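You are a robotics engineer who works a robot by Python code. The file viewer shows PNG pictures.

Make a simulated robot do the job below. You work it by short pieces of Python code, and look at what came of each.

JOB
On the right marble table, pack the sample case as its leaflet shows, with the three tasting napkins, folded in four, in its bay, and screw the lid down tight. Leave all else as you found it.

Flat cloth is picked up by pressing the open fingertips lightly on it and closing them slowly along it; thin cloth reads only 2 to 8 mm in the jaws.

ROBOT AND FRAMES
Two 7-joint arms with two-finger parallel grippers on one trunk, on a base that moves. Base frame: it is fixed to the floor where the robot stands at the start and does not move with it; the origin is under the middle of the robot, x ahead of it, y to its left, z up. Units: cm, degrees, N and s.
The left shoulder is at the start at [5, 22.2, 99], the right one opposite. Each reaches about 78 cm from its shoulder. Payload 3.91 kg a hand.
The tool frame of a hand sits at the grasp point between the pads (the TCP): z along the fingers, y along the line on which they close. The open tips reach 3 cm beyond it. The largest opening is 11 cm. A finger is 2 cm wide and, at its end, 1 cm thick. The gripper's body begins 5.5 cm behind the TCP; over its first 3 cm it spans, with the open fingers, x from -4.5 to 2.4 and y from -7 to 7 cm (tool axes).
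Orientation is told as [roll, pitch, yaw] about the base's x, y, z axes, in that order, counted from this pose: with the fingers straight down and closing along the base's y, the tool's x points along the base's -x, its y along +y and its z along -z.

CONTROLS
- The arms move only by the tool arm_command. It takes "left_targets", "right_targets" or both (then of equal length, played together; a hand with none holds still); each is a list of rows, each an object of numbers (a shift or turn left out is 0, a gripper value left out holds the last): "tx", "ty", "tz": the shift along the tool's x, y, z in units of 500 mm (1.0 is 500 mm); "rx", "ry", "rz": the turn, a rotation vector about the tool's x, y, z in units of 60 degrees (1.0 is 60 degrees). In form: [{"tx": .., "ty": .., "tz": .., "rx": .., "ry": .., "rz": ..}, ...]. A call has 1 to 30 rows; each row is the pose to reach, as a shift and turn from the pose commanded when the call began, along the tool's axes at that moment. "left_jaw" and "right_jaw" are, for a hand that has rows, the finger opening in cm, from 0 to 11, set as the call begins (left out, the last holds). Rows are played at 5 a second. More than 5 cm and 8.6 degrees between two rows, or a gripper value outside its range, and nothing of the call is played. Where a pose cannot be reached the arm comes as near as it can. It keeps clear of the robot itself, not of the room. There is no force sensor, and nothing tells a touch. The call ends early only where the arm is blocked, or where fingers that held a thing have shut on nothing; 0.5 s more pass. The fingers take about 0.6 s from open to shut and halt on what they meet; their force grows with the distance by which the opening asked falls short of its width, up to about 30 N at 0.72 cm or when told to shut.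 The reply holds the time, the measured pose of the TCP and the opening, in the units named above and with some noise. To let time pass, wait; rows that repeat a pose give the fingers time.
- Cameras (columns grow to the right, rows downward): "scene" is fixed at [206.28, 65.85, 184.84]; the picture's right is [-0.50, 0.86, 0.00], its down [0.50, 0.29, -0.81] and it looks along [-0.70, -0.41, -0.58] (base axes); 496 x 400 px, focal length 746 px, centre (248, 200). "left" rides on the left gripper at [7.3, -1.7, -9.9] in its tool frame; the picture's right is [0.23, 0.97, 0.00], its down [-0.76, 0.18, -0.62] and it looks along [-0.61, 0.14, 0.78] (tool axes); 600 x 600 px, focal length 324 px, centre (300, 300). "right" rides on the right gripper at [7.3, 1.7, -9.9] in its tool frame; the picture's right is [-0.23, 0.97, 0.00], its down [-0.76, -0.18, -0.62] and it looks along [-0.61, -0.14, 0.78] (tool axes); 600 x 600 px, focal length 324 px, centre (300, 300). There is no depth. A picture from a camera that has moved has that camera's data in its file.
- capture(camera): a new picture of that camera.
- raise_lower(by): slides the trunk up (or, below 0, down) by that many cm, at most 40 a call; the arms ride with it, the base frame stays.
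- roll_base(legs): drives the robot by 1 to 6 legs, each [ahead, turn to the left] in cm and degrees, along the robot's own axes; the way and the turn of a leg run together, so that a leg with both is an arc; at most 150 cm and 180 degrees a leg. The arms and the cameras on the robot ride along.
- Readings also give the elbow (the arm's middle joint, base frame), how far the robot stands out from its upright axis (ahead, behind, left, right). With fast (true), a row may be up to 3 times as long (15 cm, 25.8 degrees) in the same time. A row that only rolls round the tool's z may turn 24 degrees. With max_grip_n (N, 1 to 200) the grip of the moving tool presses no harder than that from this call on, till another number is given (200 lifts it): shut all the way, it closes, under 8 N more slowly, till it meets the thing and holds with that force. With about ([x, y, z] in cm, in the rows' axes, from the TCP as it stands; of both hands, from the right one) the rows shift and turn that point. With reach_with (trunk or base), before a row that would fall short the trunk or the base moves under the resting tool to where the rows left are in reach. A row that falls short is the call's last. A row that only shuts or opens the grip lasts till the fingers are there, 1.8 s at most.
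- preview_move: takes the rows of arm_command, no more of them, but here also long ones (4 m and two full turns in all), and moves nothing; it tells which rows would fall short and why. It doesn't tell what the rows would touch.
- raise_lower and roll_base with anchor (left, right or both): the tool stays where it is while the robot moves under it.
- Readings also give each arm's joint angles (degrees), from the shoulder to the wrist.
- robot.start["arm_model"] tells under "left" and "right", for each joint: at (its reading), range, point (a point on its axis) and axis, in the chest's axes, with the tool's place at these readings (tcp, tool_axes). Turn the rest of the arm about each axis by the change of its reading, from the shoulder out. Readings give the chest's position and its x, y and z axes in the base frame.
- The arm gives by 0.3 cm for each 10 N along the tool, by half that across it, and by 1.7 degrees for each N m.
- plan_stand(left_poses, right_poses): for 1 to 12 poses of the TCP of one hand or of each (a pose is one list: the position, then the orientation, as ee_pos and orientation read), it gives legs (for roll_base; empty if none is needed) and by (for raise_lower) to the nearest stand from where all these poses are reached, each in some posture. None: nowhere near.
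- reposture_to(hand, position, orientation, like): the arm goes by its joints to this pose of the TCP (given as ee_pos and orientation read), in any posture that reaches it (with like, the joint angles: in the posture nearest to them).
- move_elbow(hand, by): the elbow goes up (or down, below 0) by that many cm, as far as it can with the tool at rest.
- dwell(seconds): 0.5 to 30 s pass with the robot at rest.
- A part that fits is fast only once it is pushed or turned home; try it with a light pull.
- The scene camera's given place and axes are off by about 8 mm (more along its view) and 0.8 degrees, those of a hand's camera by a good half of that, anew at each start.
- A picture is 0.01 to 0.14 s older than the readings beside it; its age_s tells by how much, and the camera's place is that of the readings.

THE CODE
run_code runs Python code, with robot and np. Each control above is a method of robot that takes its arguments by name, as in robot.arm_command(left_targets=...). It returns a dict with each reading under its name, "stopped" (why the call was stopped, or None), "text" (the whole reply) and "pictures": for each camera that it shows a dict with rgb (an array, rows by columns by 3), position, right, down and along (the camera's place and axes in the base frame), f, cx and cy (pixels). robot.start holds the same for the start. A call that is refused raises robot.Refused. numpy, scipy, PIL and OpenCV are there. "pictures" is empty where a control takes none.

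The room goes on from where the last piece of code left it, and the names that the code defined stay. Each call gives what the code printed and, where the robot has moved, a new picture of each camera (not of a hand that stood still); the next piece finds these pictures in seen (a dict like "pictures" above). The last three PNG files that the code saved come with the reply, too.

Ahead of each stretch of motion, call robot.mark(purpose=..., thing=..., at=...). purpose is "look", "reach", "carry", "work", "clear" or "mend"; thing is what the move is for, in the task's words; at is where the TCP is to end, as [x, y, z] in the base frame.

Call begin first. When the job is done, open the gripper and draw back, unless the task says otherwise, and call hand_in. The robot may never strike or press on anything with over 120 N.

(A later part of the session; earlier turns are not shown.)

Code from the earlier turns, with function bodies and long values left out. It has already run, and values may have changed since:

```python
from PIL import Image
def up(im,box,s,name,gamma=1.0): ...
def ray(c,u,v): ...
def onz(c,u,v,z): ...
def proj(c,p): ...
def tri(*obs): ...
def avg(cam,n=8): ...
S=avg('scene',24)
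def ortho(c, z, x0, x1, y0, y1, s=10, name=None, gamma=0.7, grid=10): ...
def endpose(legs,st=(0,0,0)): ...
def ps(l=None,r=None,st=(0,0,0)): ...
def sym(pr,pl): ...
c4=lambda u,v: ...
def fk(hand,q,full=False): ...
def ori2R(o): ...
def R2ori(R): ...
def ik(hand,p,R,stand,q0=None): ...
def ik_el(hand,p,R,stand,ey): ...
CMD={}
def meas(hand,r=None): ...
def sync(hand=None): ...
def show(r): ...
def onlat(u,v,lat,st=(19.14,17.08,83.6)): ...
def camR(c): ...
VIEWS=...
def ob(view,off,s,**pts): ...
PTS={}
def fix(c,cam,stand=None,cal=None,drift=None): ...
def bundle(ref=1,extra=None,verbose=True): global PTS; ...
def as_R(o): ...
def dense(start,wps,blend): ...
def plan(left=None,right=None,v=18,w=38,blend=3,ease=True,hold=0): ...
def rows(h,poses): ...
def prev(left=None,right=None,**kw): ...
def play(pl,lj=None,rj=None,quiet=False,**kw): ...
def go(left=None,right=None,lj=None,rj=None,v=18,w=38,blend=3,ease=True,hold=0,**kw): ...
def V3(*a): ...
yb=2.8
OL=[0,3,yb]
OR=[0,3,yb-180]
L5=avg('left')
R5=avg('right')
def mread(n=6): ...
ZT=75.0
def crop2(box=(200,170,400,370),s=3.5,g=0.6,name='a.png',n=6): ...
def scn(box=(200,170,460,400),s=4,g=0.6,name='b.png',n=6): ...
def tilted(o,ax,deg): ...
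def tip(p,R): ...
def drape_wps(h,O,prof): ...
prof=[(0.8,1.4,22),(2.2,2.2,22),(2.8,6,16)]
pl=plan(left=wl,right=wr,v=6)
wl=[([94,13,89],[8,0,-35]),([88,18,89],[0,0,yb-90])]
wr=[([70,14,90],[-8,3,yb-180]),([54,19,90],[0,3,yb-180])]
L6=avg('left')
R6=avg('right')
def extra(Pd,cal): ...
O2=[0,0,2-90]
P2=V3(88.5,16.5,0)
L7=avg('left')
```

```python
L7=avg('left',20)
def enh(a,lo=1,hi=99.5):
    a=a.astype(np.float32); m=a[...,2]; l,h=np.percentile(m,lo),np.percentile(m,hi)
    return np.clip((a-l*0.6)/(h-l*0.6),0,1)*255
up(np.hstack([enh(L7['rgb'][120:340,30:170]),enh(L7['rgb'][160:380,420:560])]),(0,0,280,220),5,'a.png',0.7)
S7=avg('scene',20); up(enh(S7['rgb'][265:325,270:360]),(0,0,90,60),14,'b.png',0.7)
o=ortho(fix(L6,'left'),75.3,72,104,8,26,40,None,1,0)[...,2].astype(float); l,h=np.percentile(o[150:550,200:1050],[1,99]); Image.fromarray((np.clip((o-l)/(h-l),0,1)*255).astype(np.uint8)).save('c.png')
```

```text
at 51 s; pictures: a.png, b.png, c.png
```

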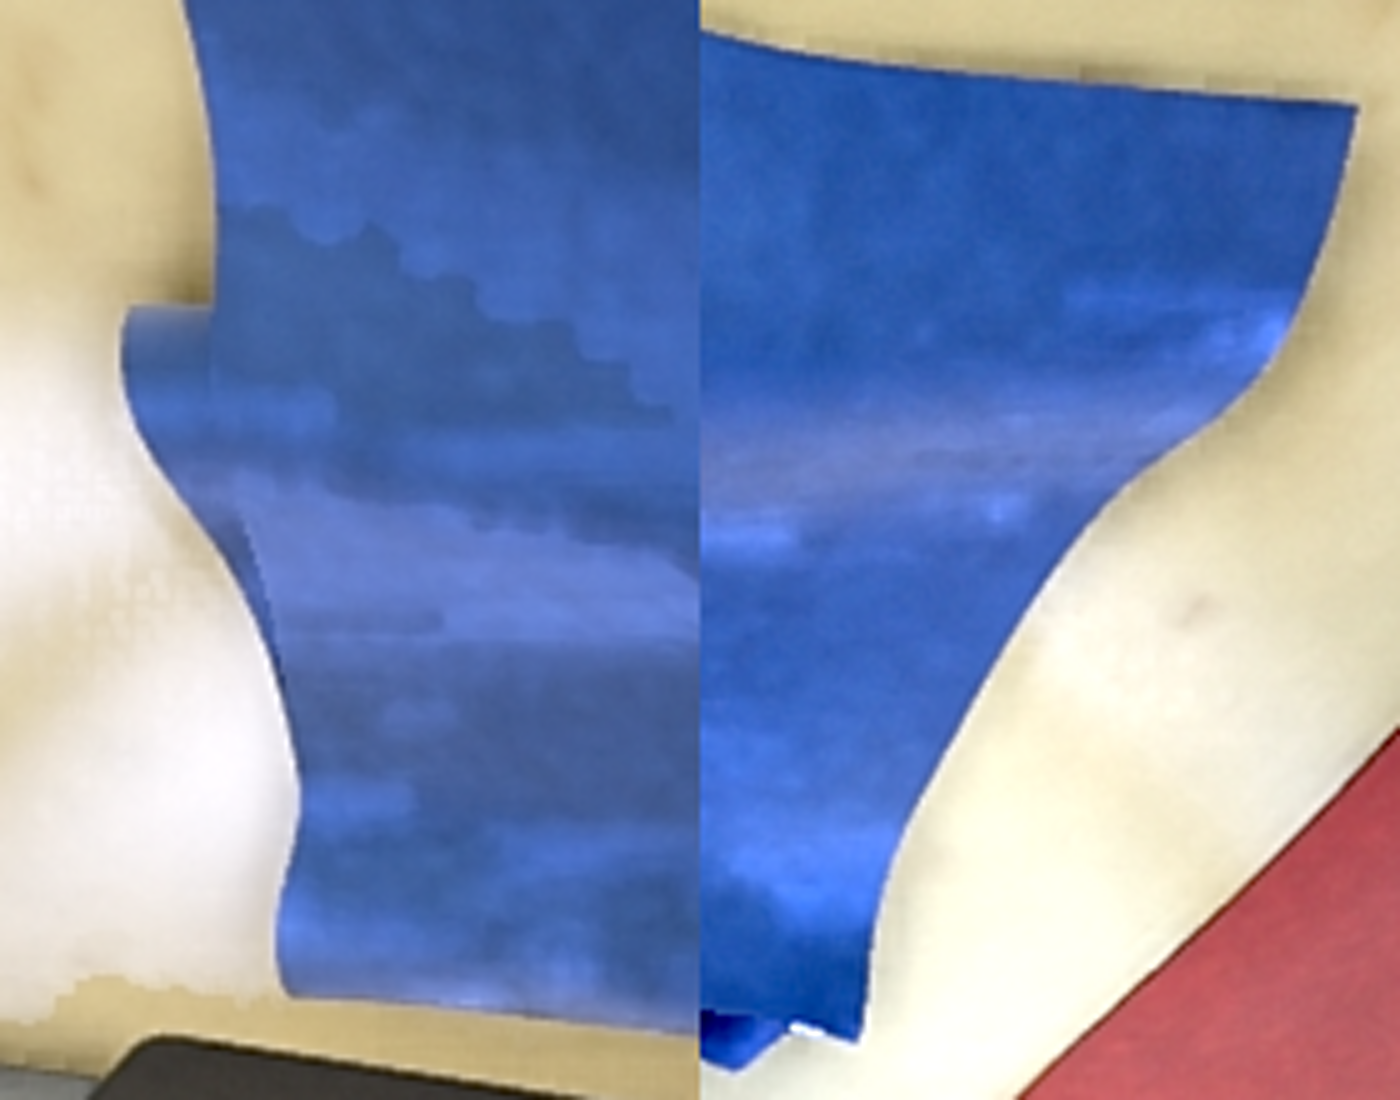

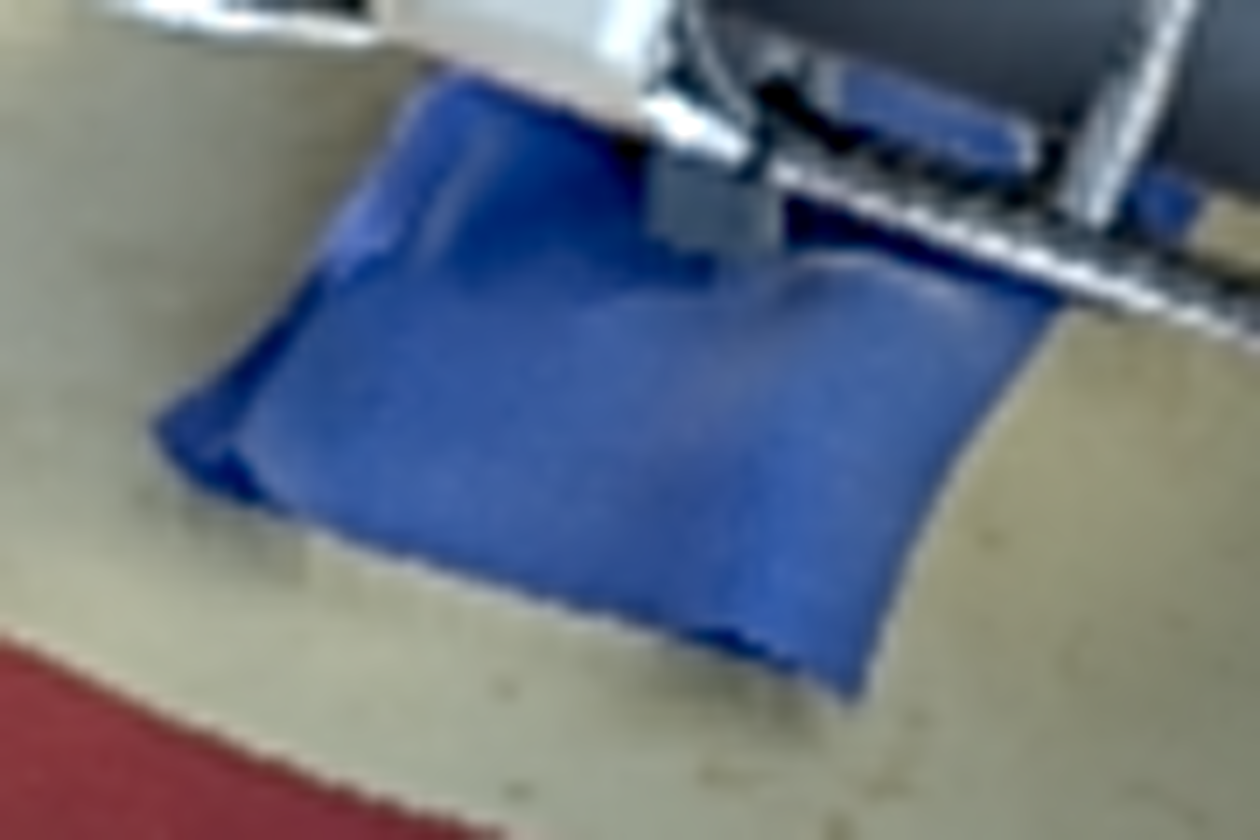

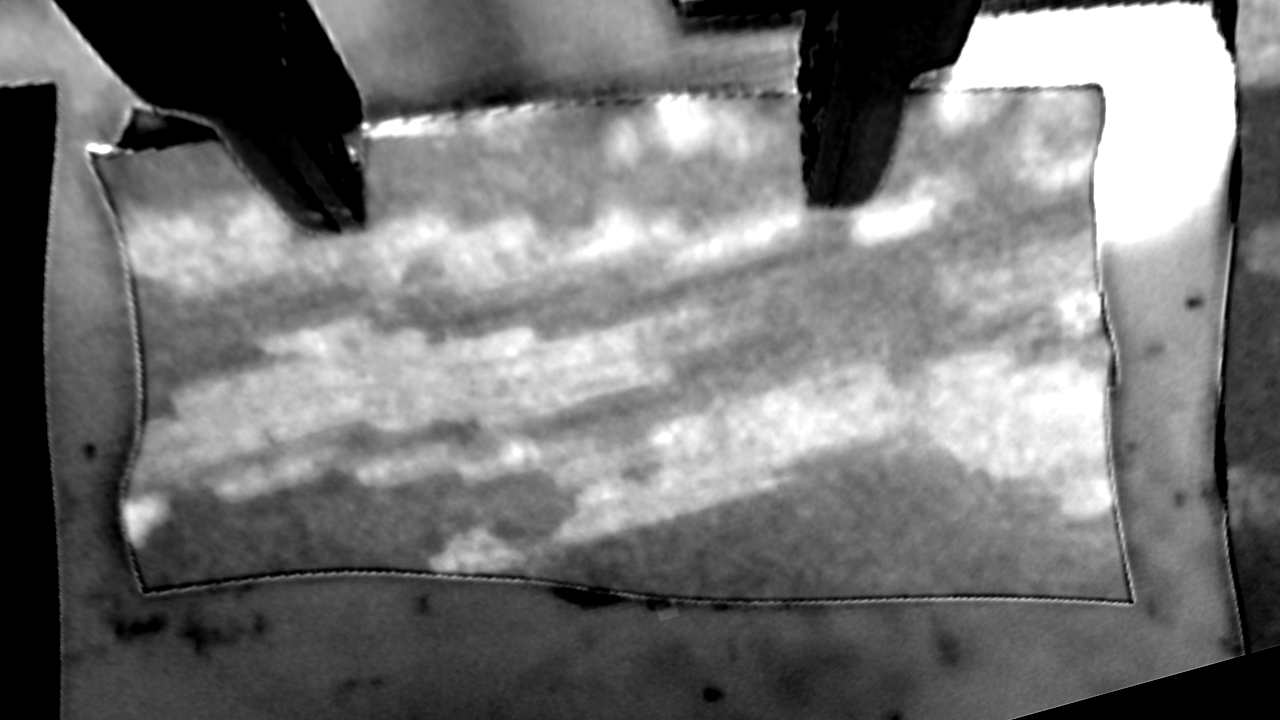

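```python
robot.mark(purpose='mend',thing='blue tasting napkin: lower layer curled under',at=[99,12,78.1])
r=go(left=[(P2+[0,0,78.08],O2)],hold=2,lj=6.2,max_grip_n=200)
yb=2.4; OL=[0,3.5,yb];OR=[0,3.5,yb-180]
wl=[(P2+[0,0,84],O2),([95,14.5,86],[0,2,-35]),([99,12.3,83.5],OL)]
wr=[([60,17,89],OR),([70,13.5,87],OR),([78,11.2,83.5],OR)]
r=go(left=wl,right=wr,rj=3.4)
L8=avg('left');R8=avg('right')
a=ortho(fix(L8,'left'),75.4,88,106,4,28,35,None,0.6,2);b=ortho(fix(R8,'right'),75.4,70,88,4,28,35,None,0.6,2)
Image.fromarray(np.hstack([a,b])).save('a.png')
```

```text
t 51.7 left [88.44 16.47 78.2 ] [-0.1, -0.1, -88.1] w 6.15 err [-0.06 -0.03  0.12] [-0.1  0.1 -0.1] q [107.0, 17.3, -110.8, 110.9, -79.8, 70.0, -92.2] chest z 98.89
t 55.4 left [99.04 12.26 83.51] [0.0, 3.5, 2.3] w 6.15 err [ 0.04 -0.04  0.01] [-0.   0.  -0.1] q [119.0, 36.0, -118.2, 111.1, -69.7, 69.8, -24.7] chest z 98.9
t 55.4 right [78.02 11.19 83.5 ] [0.1, 3.4, -177.7] w 3.37 err [ 0.02 -0.01  0.  ] [-0.1  0.1 -0.1] q [118.3, 28.9, -116.8, 108.6, -68.5, 68.4, -19.2] chest z 98.9
at 55 s; pictures: scene, right, left, a.png
```

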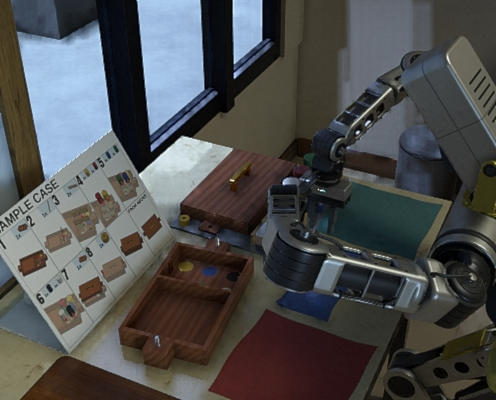

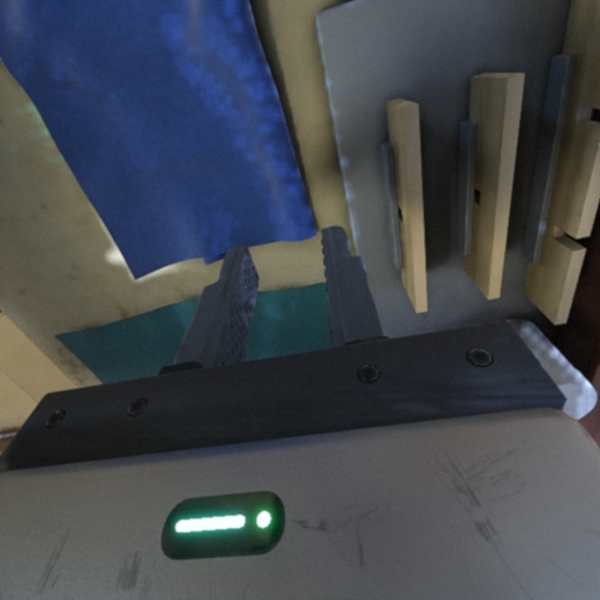

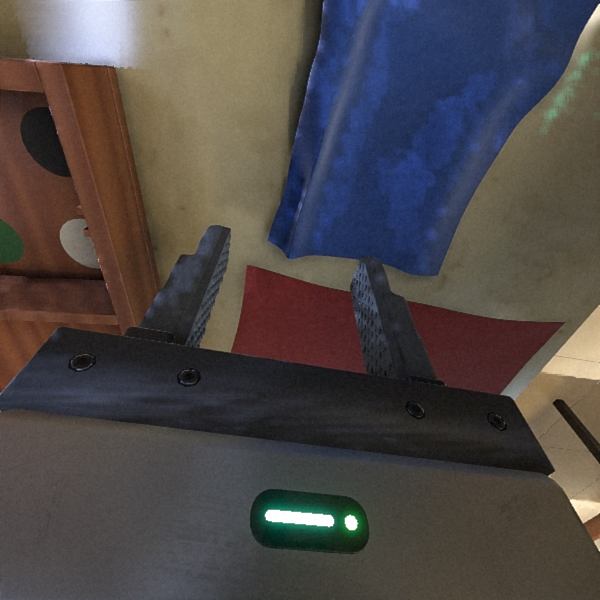

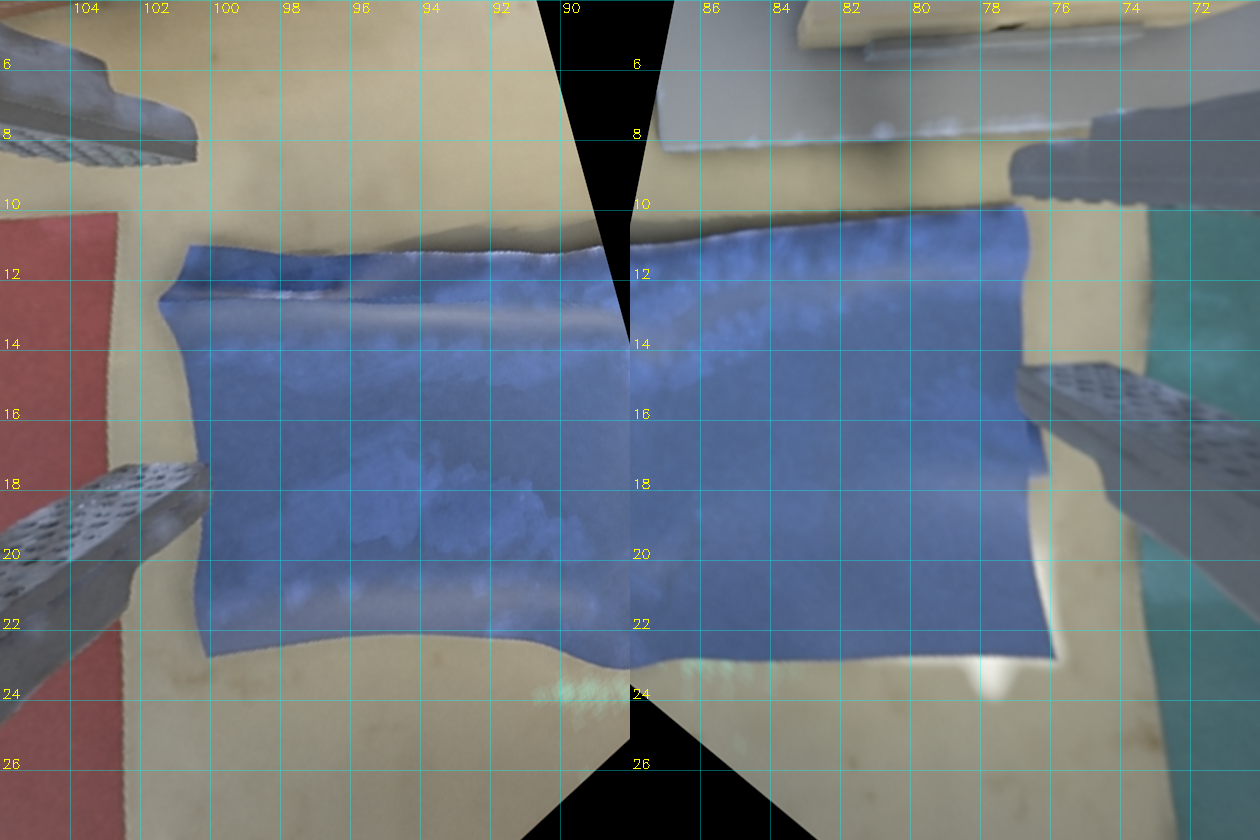

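```python
yb=3.0; OL=[0,4,yb];OR=[0,4,yb-180]
UV=V3(np.cos(np.radians(yb)),np.sin(np.radians(yb)),0);NV=V3(UV[1],-UV[0],0)
PL=V3(98.9,12.4,0);PR=V3(78.6,11.15,0)
r=go(left=[(PL+[0,0,80.5],OL),(PL+[0,0,78.1],OL)],right=[(PR+[0,0,80.5],OR),(PR+[0,0,78.08],OR)],lj=4.0,v=8)
r=go(left=[(PL+[0,0,78.1],OL)],right=[(PR+[0,0,78.08],OR)],hold=3,lj=0,rj=0,max_grip_n=12)
crop2()
if max(r['left_grip_width'],r['right_grip_width'])<1.3:
    r=go(left=[(PL-NV*3+[0,0,86],OL),(PL-NV*13.8+[0,0,90.5],OL)],right=[(PR-NV*3+[0,0,86],OR),(PR-NV*13.8+[0,0,90.5],OR)],v=10,hold=2,max_grip_n=20)
    scn()
```

```text
t 56.9 left [98.89 12.37 78.25] [-0.3, 4.0, 3.1] w 3.94 err [-0.01 -0.03  0.15] [-0.3 -0.   0.1] q [113.9, 34.6, -122.6, 111.9, -76.1, 62.6, -21.4] chest z 98.99
t 56.9 right [78.59 11.18 78.2 ] [0.0, 3.8, -177.2] w 3.37 err [-0.01  0.03  0.12] [-0.   0.2 -0.2] q [112.3, 26.8, -120.2, 108.2, -74.6, 62.3, -17.3] chest z 98.99
t 59.9 left [98.86 12.37 78.26] [-0.4, 4.2, 2.7] w 0.27 err [-0.04 -0.03  0.16] [-0.4  0.2 -0.3] q [113.8, 34.8, -122.4, 112.0, -76.2, 62.5, -21.8] chest z 98.98
t 59.9 right [78.58 11.15 78.21] [0.2, 4.0, -176.8] w 0.27 err [-0.02  0.    0.13] [-0.2 -0.   0.2] q [112.3, 26.9, -120.1, 108.3, -74.9, 62.2, -17.5] chest z 98.98
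t 62.8 left [98.15 26.2  90.51] [-0.1, 3.8, 2.8] w 0.27 err [-0.03  0.02  0.01] [-0.1 -0.2 -0.2] q [136.5, 43.8, -110.4, 136.9, -57.0, 73.2, -7.1] chest z 98.86
t 62.8 right [77.84 24.91 90.5 ] [0.2, 3.9, -176.9] w 0.24 err [-0.04 -0.02  0.  ] [-0.2  0.1  0.1] q [133.5, 34.2, -106.7, 132.8, -56.9, 70.5, -1.5] chest z 98.86
at 63 s; pictures: scene, right, left, a.png, b.png
```

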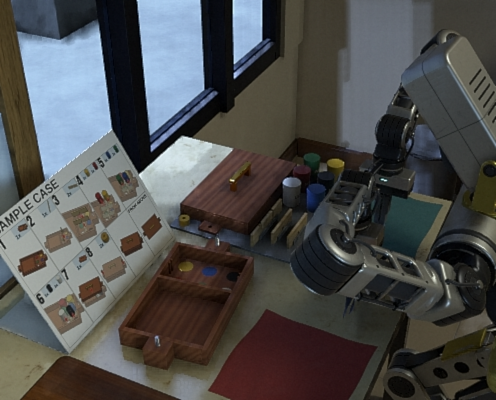

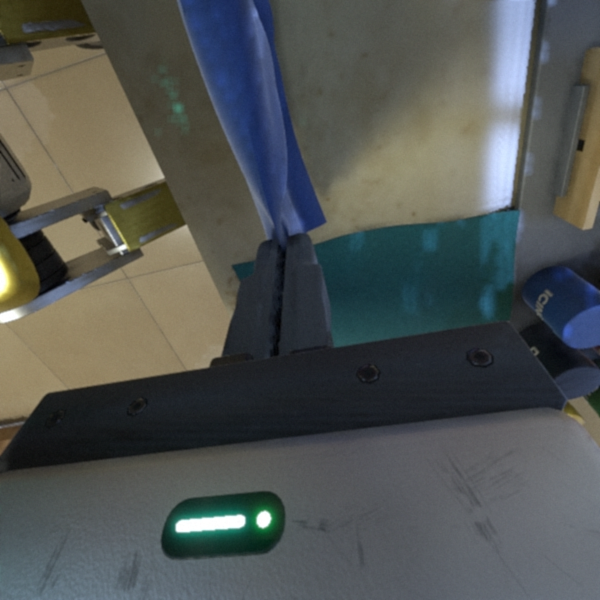

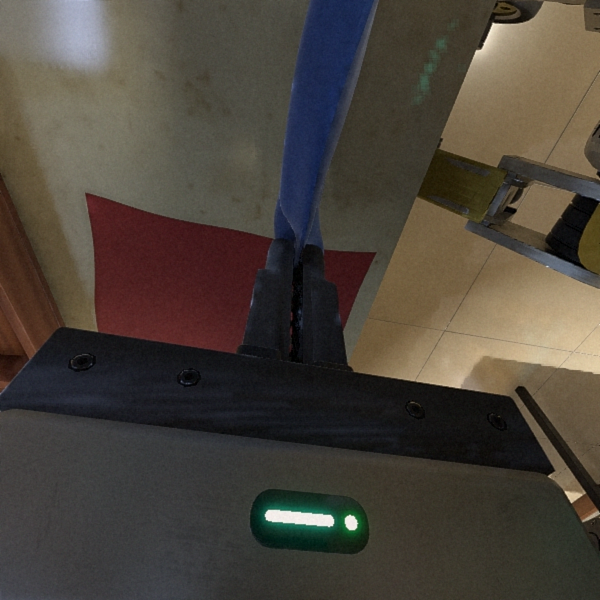

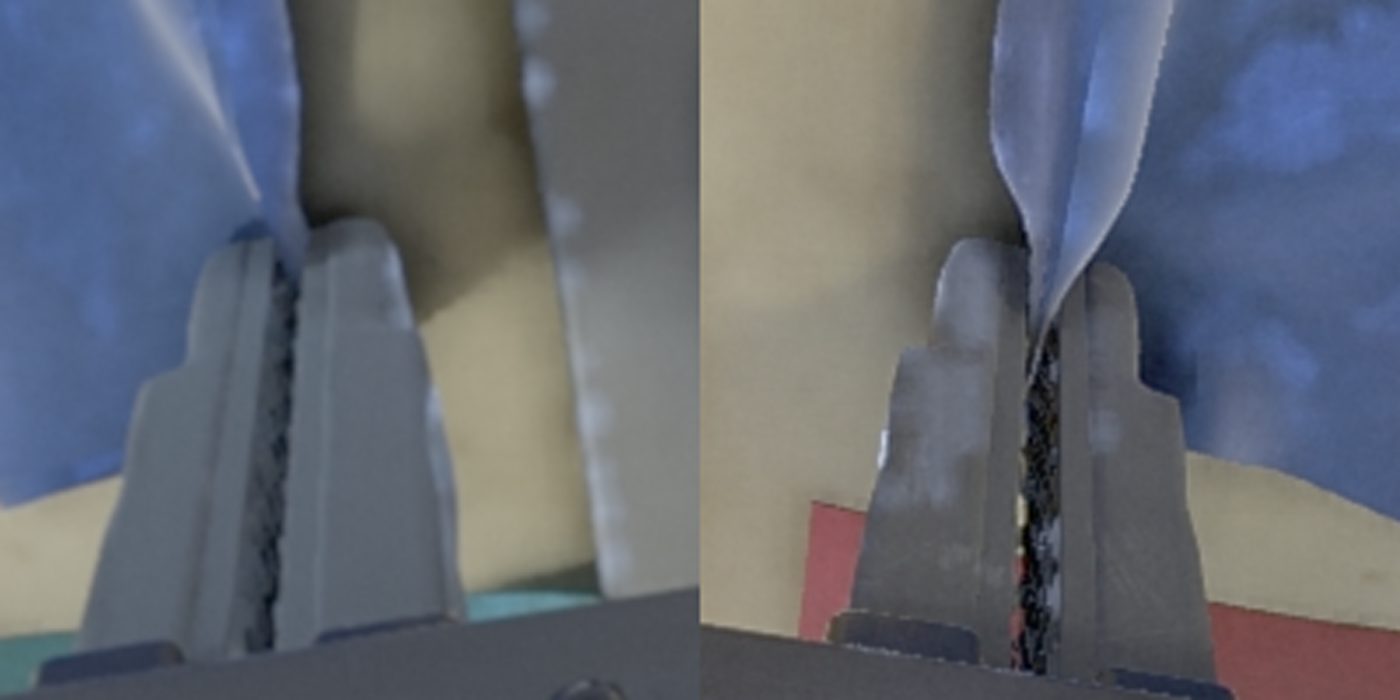

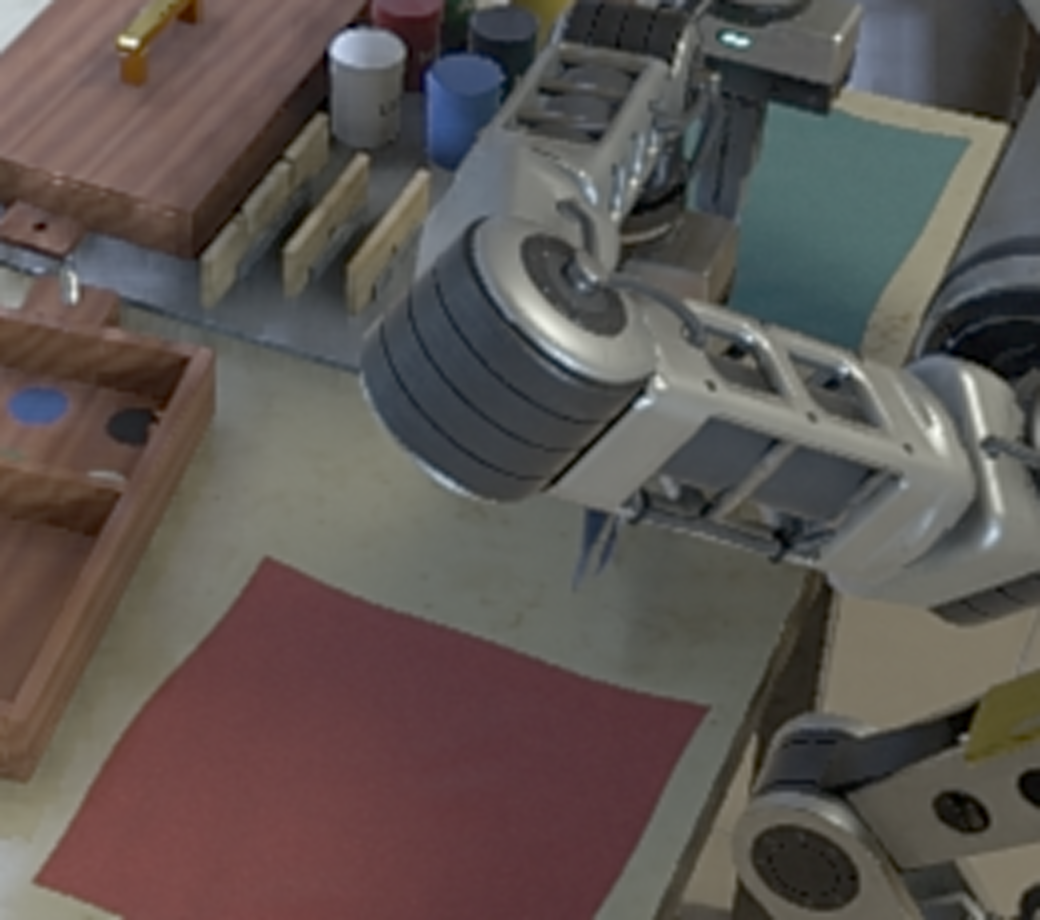

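```python
def onx(c,u,v,x):
    o,d=ray(c,u,v); return (o+d*(x-o[0])/d[0]).round(1)
Sf=fix(S,'scene')
for uv in [(344.25,317.5),(349.5,313)]: print([onx(Sf,*uv,x) for x in (99.5,100.3)])
Rr=fix(avg('right'),'right'); print([onz(Rr,327,223,z).round(1) for z in (75,76,77,78)])
```

```text
[array([99.5, 26.4, 77.4]), array([100.3,  26.7,  78.2])]
[array([99.5, 27.4, 79.1]), array([100.3,  27.7,  79.9])]
[array([74.4, 22.9, 75. ]), array([74.8, 22.9, 76. ]), array([75.3, 22.9, 77. ]), array([75.7, 22.9, 78. ])]
at 63 s; pictures: none, as the robot has not moved
```

```python
def lay_first(prof):
    wl,wr=drape_wps('left',OL,prof),drape_wps('right',OR,prof)
    return go(left=wl,right=wr,v=10)
def release_first():
    prof=[(0.8,1.4,22),(2.0,2.2,22),(2.6,6,16)]
    wl,wr=drape_wps('left',OL,prof),drape_wps('right',OR,prof)
    pl=plan(left=wl,right=wr,v=7)
    for h in pl: pl[h]=[CMD[h]]*2+pl[h]
    return play(pl,lj=2.4,rj=2.4,max_grip_n=200)
robot.mark(purpose='work',thing='blue tasting napkin: lay the first fold',at=[98.9,11.3,79])
r=lay_first([(1.5,10.2,2),(6,9.0,8),(10.8,6.0,16),(13.8,1.2,22)])
La=avg('left',4);Ra=avg('right',4); Image.fromarray(np.hstack([Ra['rgb'][:380],La['rgb'][:380]]).astype(np.uint8)).save('c.png')
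robot.mark(purpose='clear',thing='blue tasting napkin, folded once',at=[99,9,84])
r=release_first()
robot.mark(purpose='reach',thing='blue tasting napkin, middle of the strip',at=[88,17,78.2])
r=go(left=[([94,13,88],[8,0,-35]),([88.5,16.5,88],[0,0,yb-90])],right=[([70,14,90],[-8,3,yb-180]),([54,19,90],[0,3,yb-180])],lj=6,rj=5)
L9=avg('left'); ortho(fix(L9,'left'),75.3,68,108,2,30,30,'a.png',0.6,2); scn()
```

```text
t 66.1 left [98.93 11.24 78.95] [21.9, 3.6, 4.4] w 0.27 err [-0.03 -0.04 -0.02] [-0.1 -0.1 -0.1] q [106.6, 28.6, -118.3, 90.1, -54.3, 80.7, -39.2] chest z 98.89
t 66.1 right [78.65  9.99 78.95] [-21.9, 3.4, -178.4] w 0.27 err [-0.01 -0.04 -0.02] [-0.2  0.3  0.1] q [104.2, 22.3, -115.0, 86.4, -54.1, 80.9, -35.3] chest z 98.89
t 68.6 left [99.07  8.93 83.9 ] [16.1, 3.7, 4.1] w 2.35 err [-0.01 -0.05  0.02] [ 0.1 -0.1 -0. ] q [111.6, 28.8, -115.4, 88.6, -55.0, 83.6, -39.0] chest z 98.96
t 68.6 right [78.75  7.73 83.82] [-16.0, 4.0, -178.1] w 2.35 err [-0.03  0.   -0.06] [-0.  -0.2  0. ] q [110.1, 22.5, -113.6, 85.2, -54.0, 82.6, -35.8] chest z 98.96
t 72.1 left [88.52 16.5  87.96] [0.2, 0.1, -87.0] w 5.95 err [ 0.02  0.   -0.04] [ 0.1 -0.2 -0. ] q [114.7, 19.8, -100.4, 108.8, -68.4, 81.5, -94.8] chest z 98.93
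t 72.1 right [53.94 18.94 89.94] [0.2, 3.1, -177.1] w 4.96 err [-0.06 -0.06 -0.06] [-0.2 -0.1 -0.1] q [134.4, 82.4, -115.0, 126.3, -71.9, 99.8, -45.2] chest z 98.93
at 72 s; pictures: scene, right, left, c.png, a.png, b.png
```

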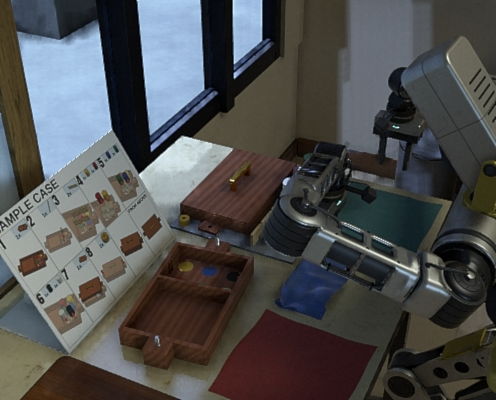

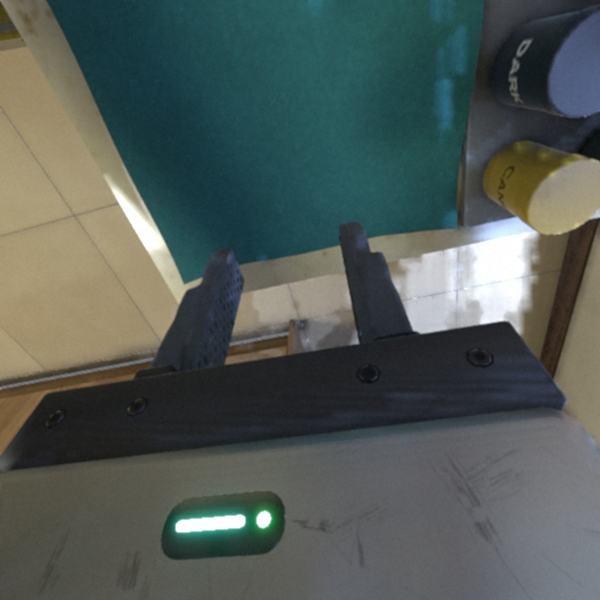

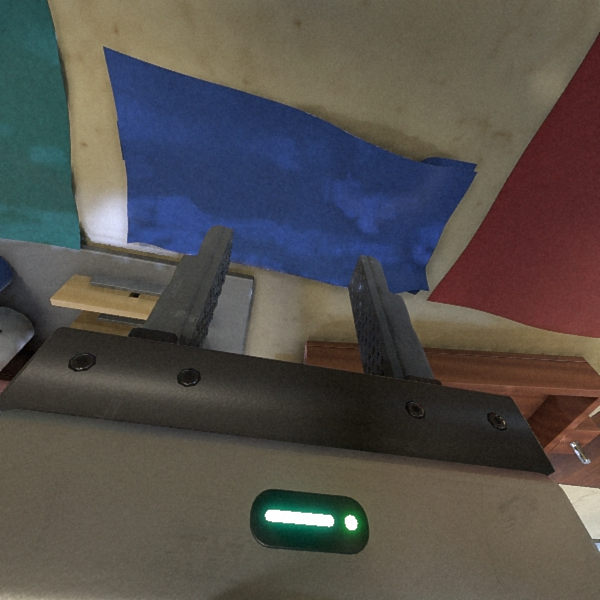

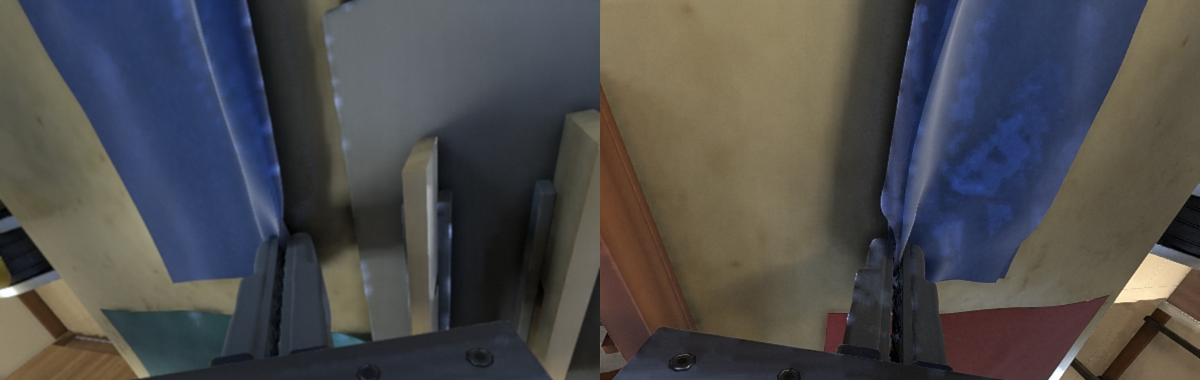

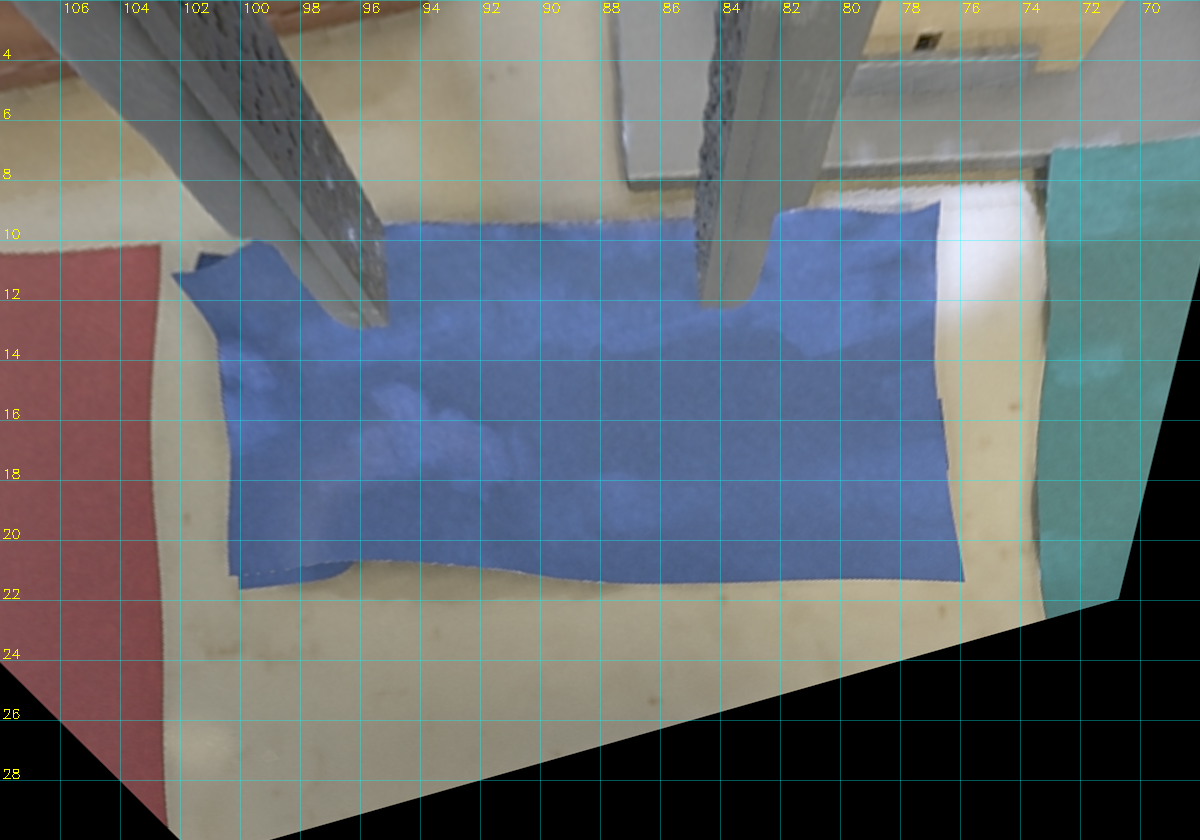

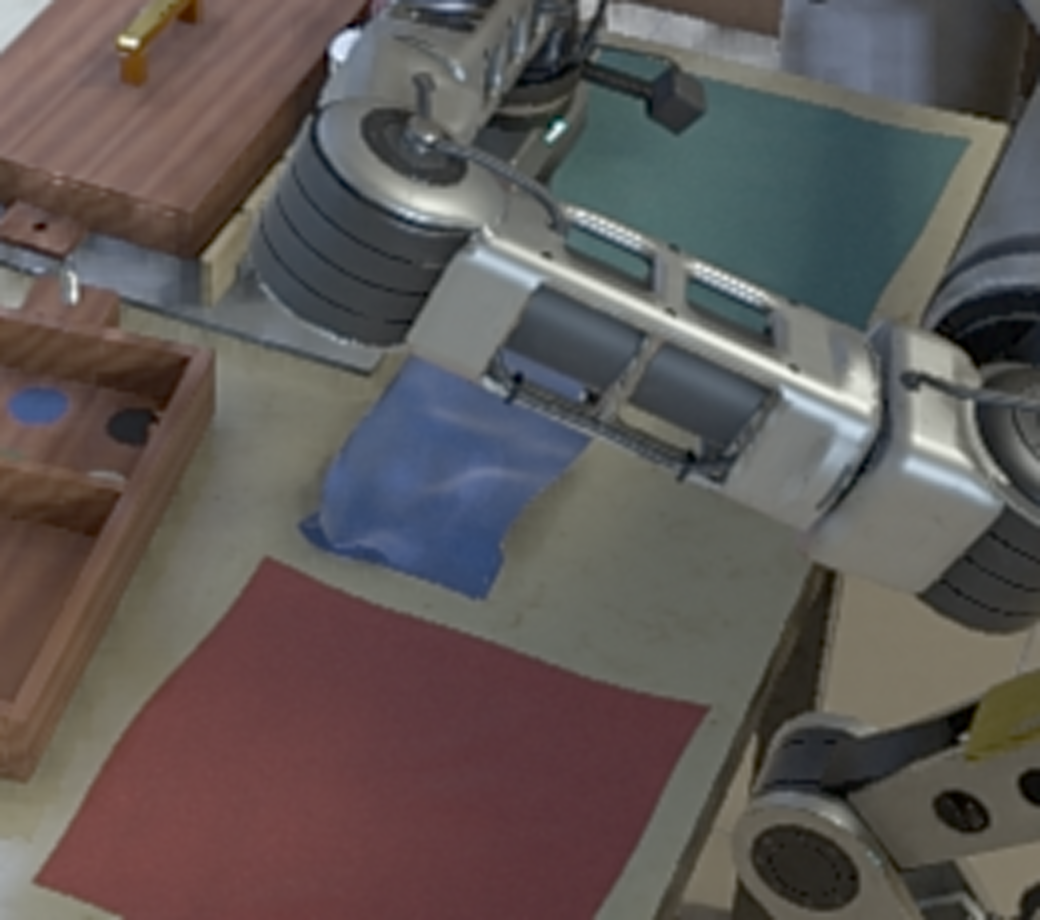

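```python
L9=avg('left',24)
up(enh(L9['rgb'][30:310,80:500]),(0,0,420,280),3.3,'a.png',0.7)
S9=avg('scene',24); up(enh(S9['rgb'][250:325,265:365]),(0,0,100,75),13,'b.png',0.7)
up(np.hstack([enh(Ra['rgb'][0:320,0:320]),enh(La['rgb'][0:320,260:580])]),(0,0,640,320),2.2,'c.png',0.7)
```

```text
at 72 s; pictures: a.png, b.png, c.png
```

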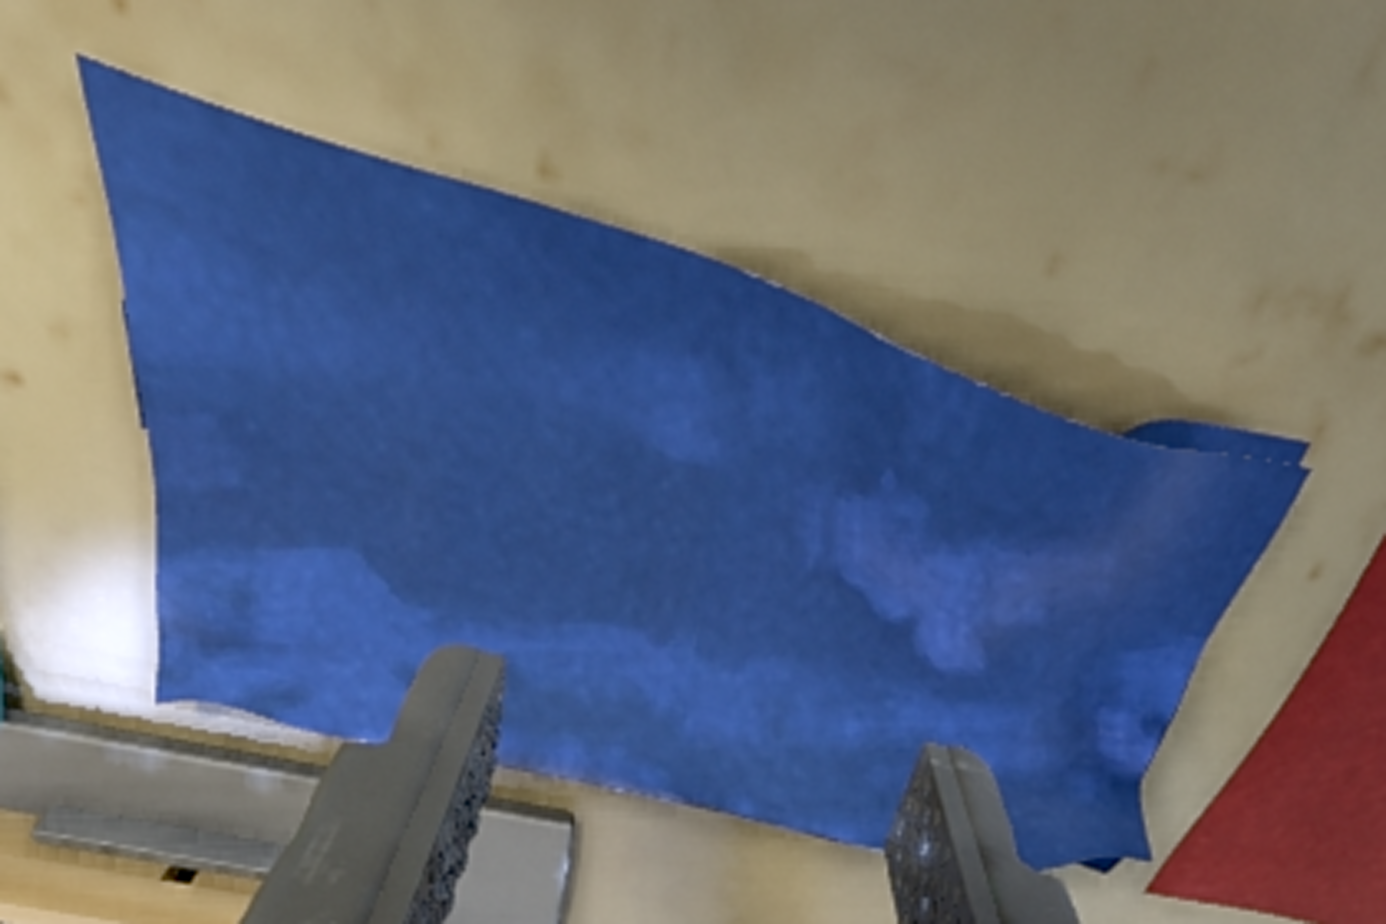

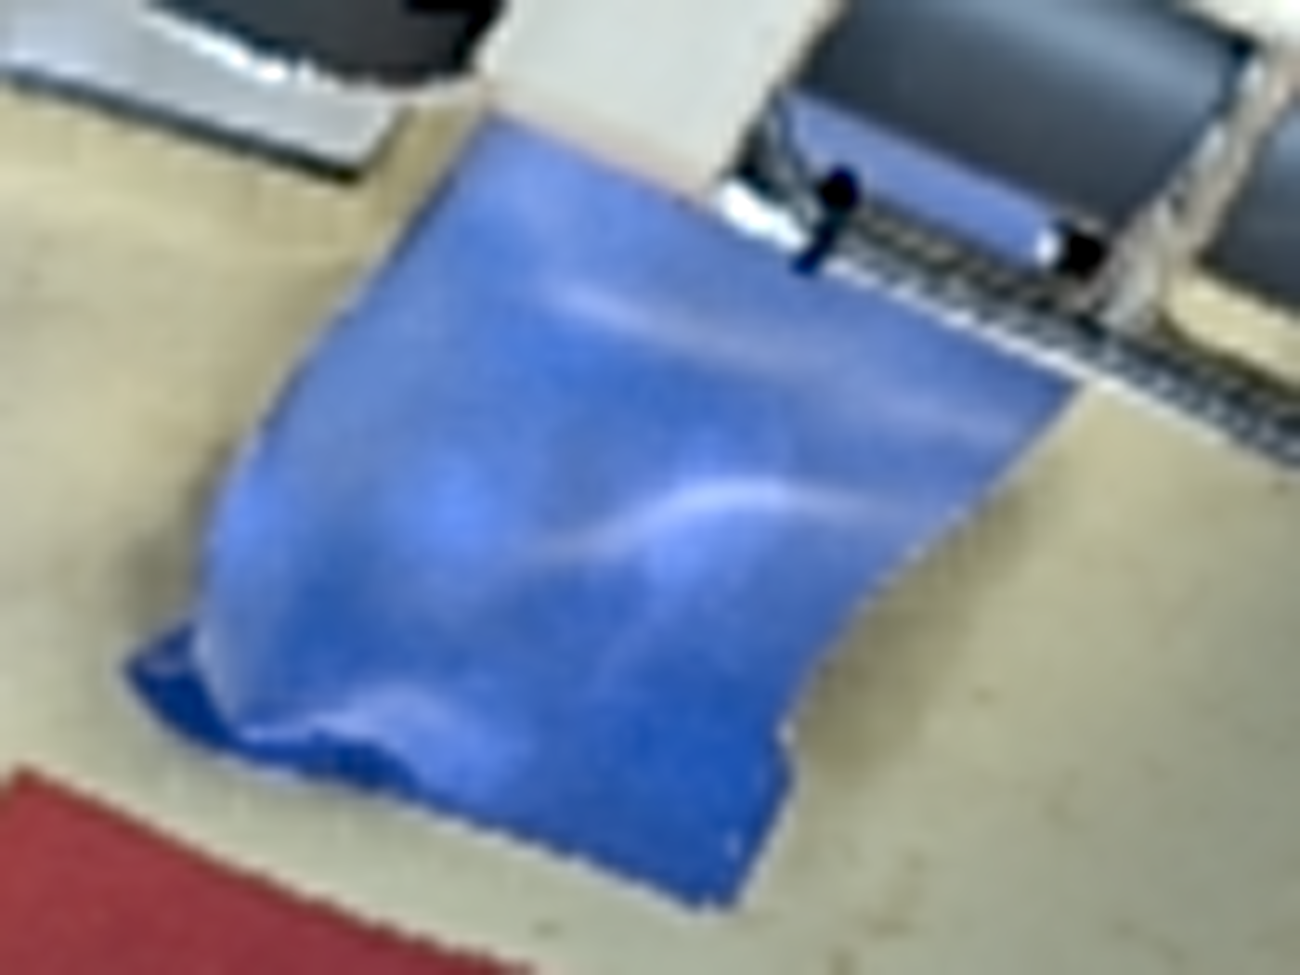

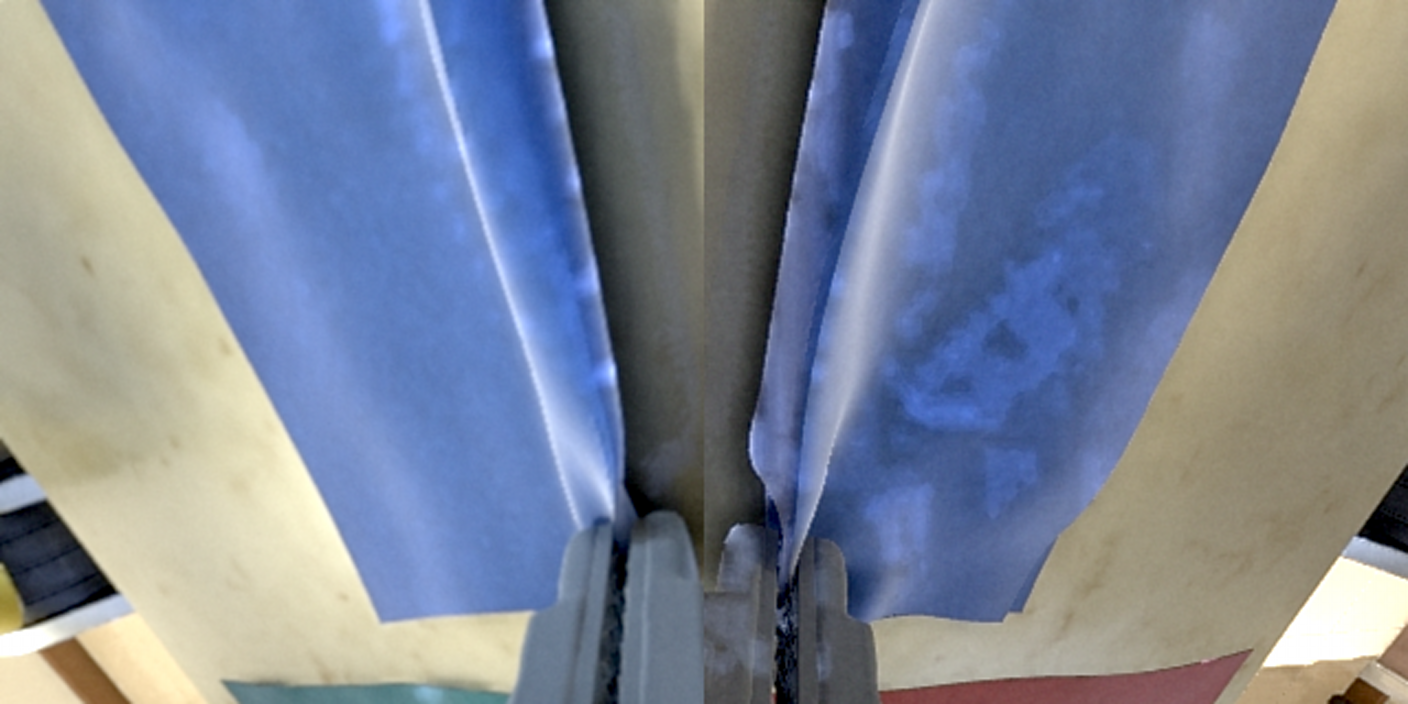

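```python
# table front edge from the pictures
L5f=fix(L5,'left');R5f=fix(R5,'right')
pe=np.array([PTS['tcorner'],onz(L5f,546,268,75),onz(L5f,456,387,75),onz(R5f,63,290,75),onz(fix(S,'scene'),359,399,75)]); print(pe.round(1))
k=np.polyfit(pe[:,0],pe[:,1],1); print(k,np.degrees(np.arctan(k[0])))
edge_y=lambda x: np.polyval(k,x)
def fold_path(xl,xr,yl,yr,yb,prof,pt=3.5):
    UV=V3(np.cos(np.radians(yb)),np.sin(np.radians(yb)),0);NV=V3(UV[1],-UV[0],0)
    out=[]
    for x,y,O in ((xl,yl,[0,pt,yb]),(xr,yr,[0,pt,yb-180])):
        n0=edge_y((xl+xr)/2)-(yl+yr)/2
        out.append([tip(V3(x,y,ZT)+NV*(n-n0)+[0,0,h],tilted(O,UV,a)) for n,h,a in prof])
    return out
for nm,a in dict(blue=(98.9,78.5,12.4,11.1),red=(125.3,104.6,23.4,22.4),green=(71.0,50.4,19.8,18.6)).items():
    n0=edge_y((a[0]+a[1])/2)-(a[2]+a[3])/2
    for lean,nb in ((50,-2.5),(40,-2),):
        wl,wr=fold_path(*a,3.5,[(n0,8,0),(n0,0.2,0),(n0-4,8,15),(nb,12,lean),(nb,6.5,lean),(6,3,lean-10),(16,1.3,25)])
        print(nm,lean,end=' '); prev(left=wl,right=wr)
```

```text
[[ 44.5  32.4  74.9]
 [ 96.1  36.1  75. ]
 [106.9  36.5  75. ]
 [ 76.3  34.8  75. ]
 [115.8  36.7  75. ]]
[ 0.06199651 29.8465054 ] 3.547597864007395
blue 50 30 rows: every row is in reach
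blue 40 30 rows: every row is in reach
red 50 31 rows: left hand would fall short: row 19 (row 19: joint 6 at its end (1 is at the shoulder); short by 1.6 cm and 5.0 degrees; another posture of the arm reaches the last pose; with reach_with the robot looks for a place from which the rows are in reach)
red 40 30 rows: every row is in reach
green 50 29 rows: right hand would fall short: row 19, 20, 21, 22, 23 (row 19: joint 3, 6 at its end (1 is at the shoulder); short by 1.0 cm and 2.0 degrees; another posture of the arm reaches the last pose; with reach_with the robot looks for a place from which the rows are in reach)
green 40 28 rows: right hand would fall short: row 19, 20, 21, 22 (row 19: joint 6 at its end (1 is at the shoulder); short by 3.2 cm and 7.0 degrees; another posture of the arm reaches the last pose; with reach_with the robot looks for a place from which the rows are in reach)
at 72 s; pictures: scene
```

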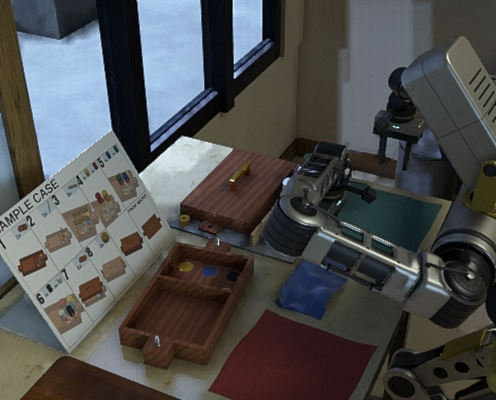

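```python
robot.mark(purpose='mend',thing='blue tasting napkin: draw the curled edge flat over the table edge',at=[98,36,89])
yb=3.5; OL=[0,4,yb];OR=[0,4,yb-180]
UV=V3(np.cos(np.radians(yb)),np.sin(np.radians(yb)),0);NV=V3(UV[1],-UV[0],0)
PL=V3(98.9,11.55,0);PR=V3(78.7,10.25,0)
r=go(left=[([95,13.5,87],[0,2,-35]),(PL+[0,0,83],OL),(PL+[0,0,78.1],OL)],right=[([68,14,88.5],OR),(PR+[0,0,83],OR),(PR+[0,0,78.08],OR)],lj=4.0,rj=2.8,blend=2.5)
r=go(left=[(PL+[0,0,78.1],OL)],right=[(PR+[0,0,78.08],OR)],hold=1,lj=0,rj=0,max_grip_n=12)
crop2(name='c.png')
def cur_fold(prof,yb,dx=0,pt=4):
    tl=CMD['left'][0]+3*CMD['left'][1][:,2]; tr=CMD['right'][0]+3*CMD['right'][1][:,2]
    m=(tl+tr)/2; hw=np.linalg.norm((tl-tr)[:2])/2
    UV=V3(np.cos(np.radians(yb)),np.sin(np.radians(yb)),0);NV=V3(UV[1],-UV[0],0)
    wl=[];wr=[]
    for q in prof:
        n,h,a=q[:3]; ddx=q[3] if len(q)>3 else dx
        c=V3(m[0],m[1],ZT)+UV*ddx; c=c+NV*(n-(edge_y(c[0])-c[1]))+[0,0,h]
        wl.append(tip(c+UV*hw,tilted([0,pt,yb],UV,a))); wr.append(tip(c-UV*hw,tilted([0,pt,yb-180],UV,a)))
    return wl,wr
if max(r['left_grip_width'],r['right_grip_width'])<1.3:
    wl,wr=cur_fold([(20,8,8),(9,12.3,32),(-2.3,12.3,50)],yb)
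    r=go(left=wl,right=wr,v=12,hold=1,max_grip_n=20)
    scn((260,200,460,400),5)
```

```text
t 75.5 left [98.88 11.55 78.26] [-0.3, 4.0, 3.4] w 3.94 err [-0.02  0.    0.16] [-0.3 -0.  -0.1] q [111.9, 34.8, -120.3, 109.9, -76.7, 64.3, -22.2] chest z 98.96
t 75.5 right [78.68 10.28 78.2 ] [0.2, 3.8, -176.6] w 2.75 err [-0.02  0.03  0.12] [-0.2  0.2 -0.1] q [110.9, 26.8, -118.8, 106.1, -75.0, 63.6, -19.0] chest z 98.96
t 78.4 left [98.9  11.52 78.25] [-0.2, 4.2, 3.3] w 0.24 err [ 0.   -0.03  0.15] [-0.2  0.2 -0.2] q [111.8, 34.9, -120.2, 109.8, -76.6, 64.4, -22.5] chest z 98.94
t 78.4 right [78.71 10.22 78.2 ] [0.1, 4.1, -176.5] w 0.2 err [ 0.01 -0.03  0.12] [-0.1 -0.1 -0. ] q [110.7, 26.9, -118.6, 105.9, -74.9, 63.6, -19.5] chest z 98.94
t 81.9 left [97.37 35.92 89.23] [50.0, 2.6, 6.5] w 0.2 err [-0.04 -0.01  0.01] [-0.1  0.  -0.1] q [115.3, 42.9, -110.8, 131.9, -27.2, 81.2, -14.5] chest z 98.87
t 81.9 right [77.15 34.67 89.19] [-49.8, 2.5, -179.6] w 0.2 err [-0.05 -0.03 -0.03] [-0.3  0.1 -0. ] q [112.3, 34.3, -106.9, 128.1, -26.5, 77.7, -11.5] chest z 98.87
at 83 s; pictures: scene, right, left, c.png, b.png
```

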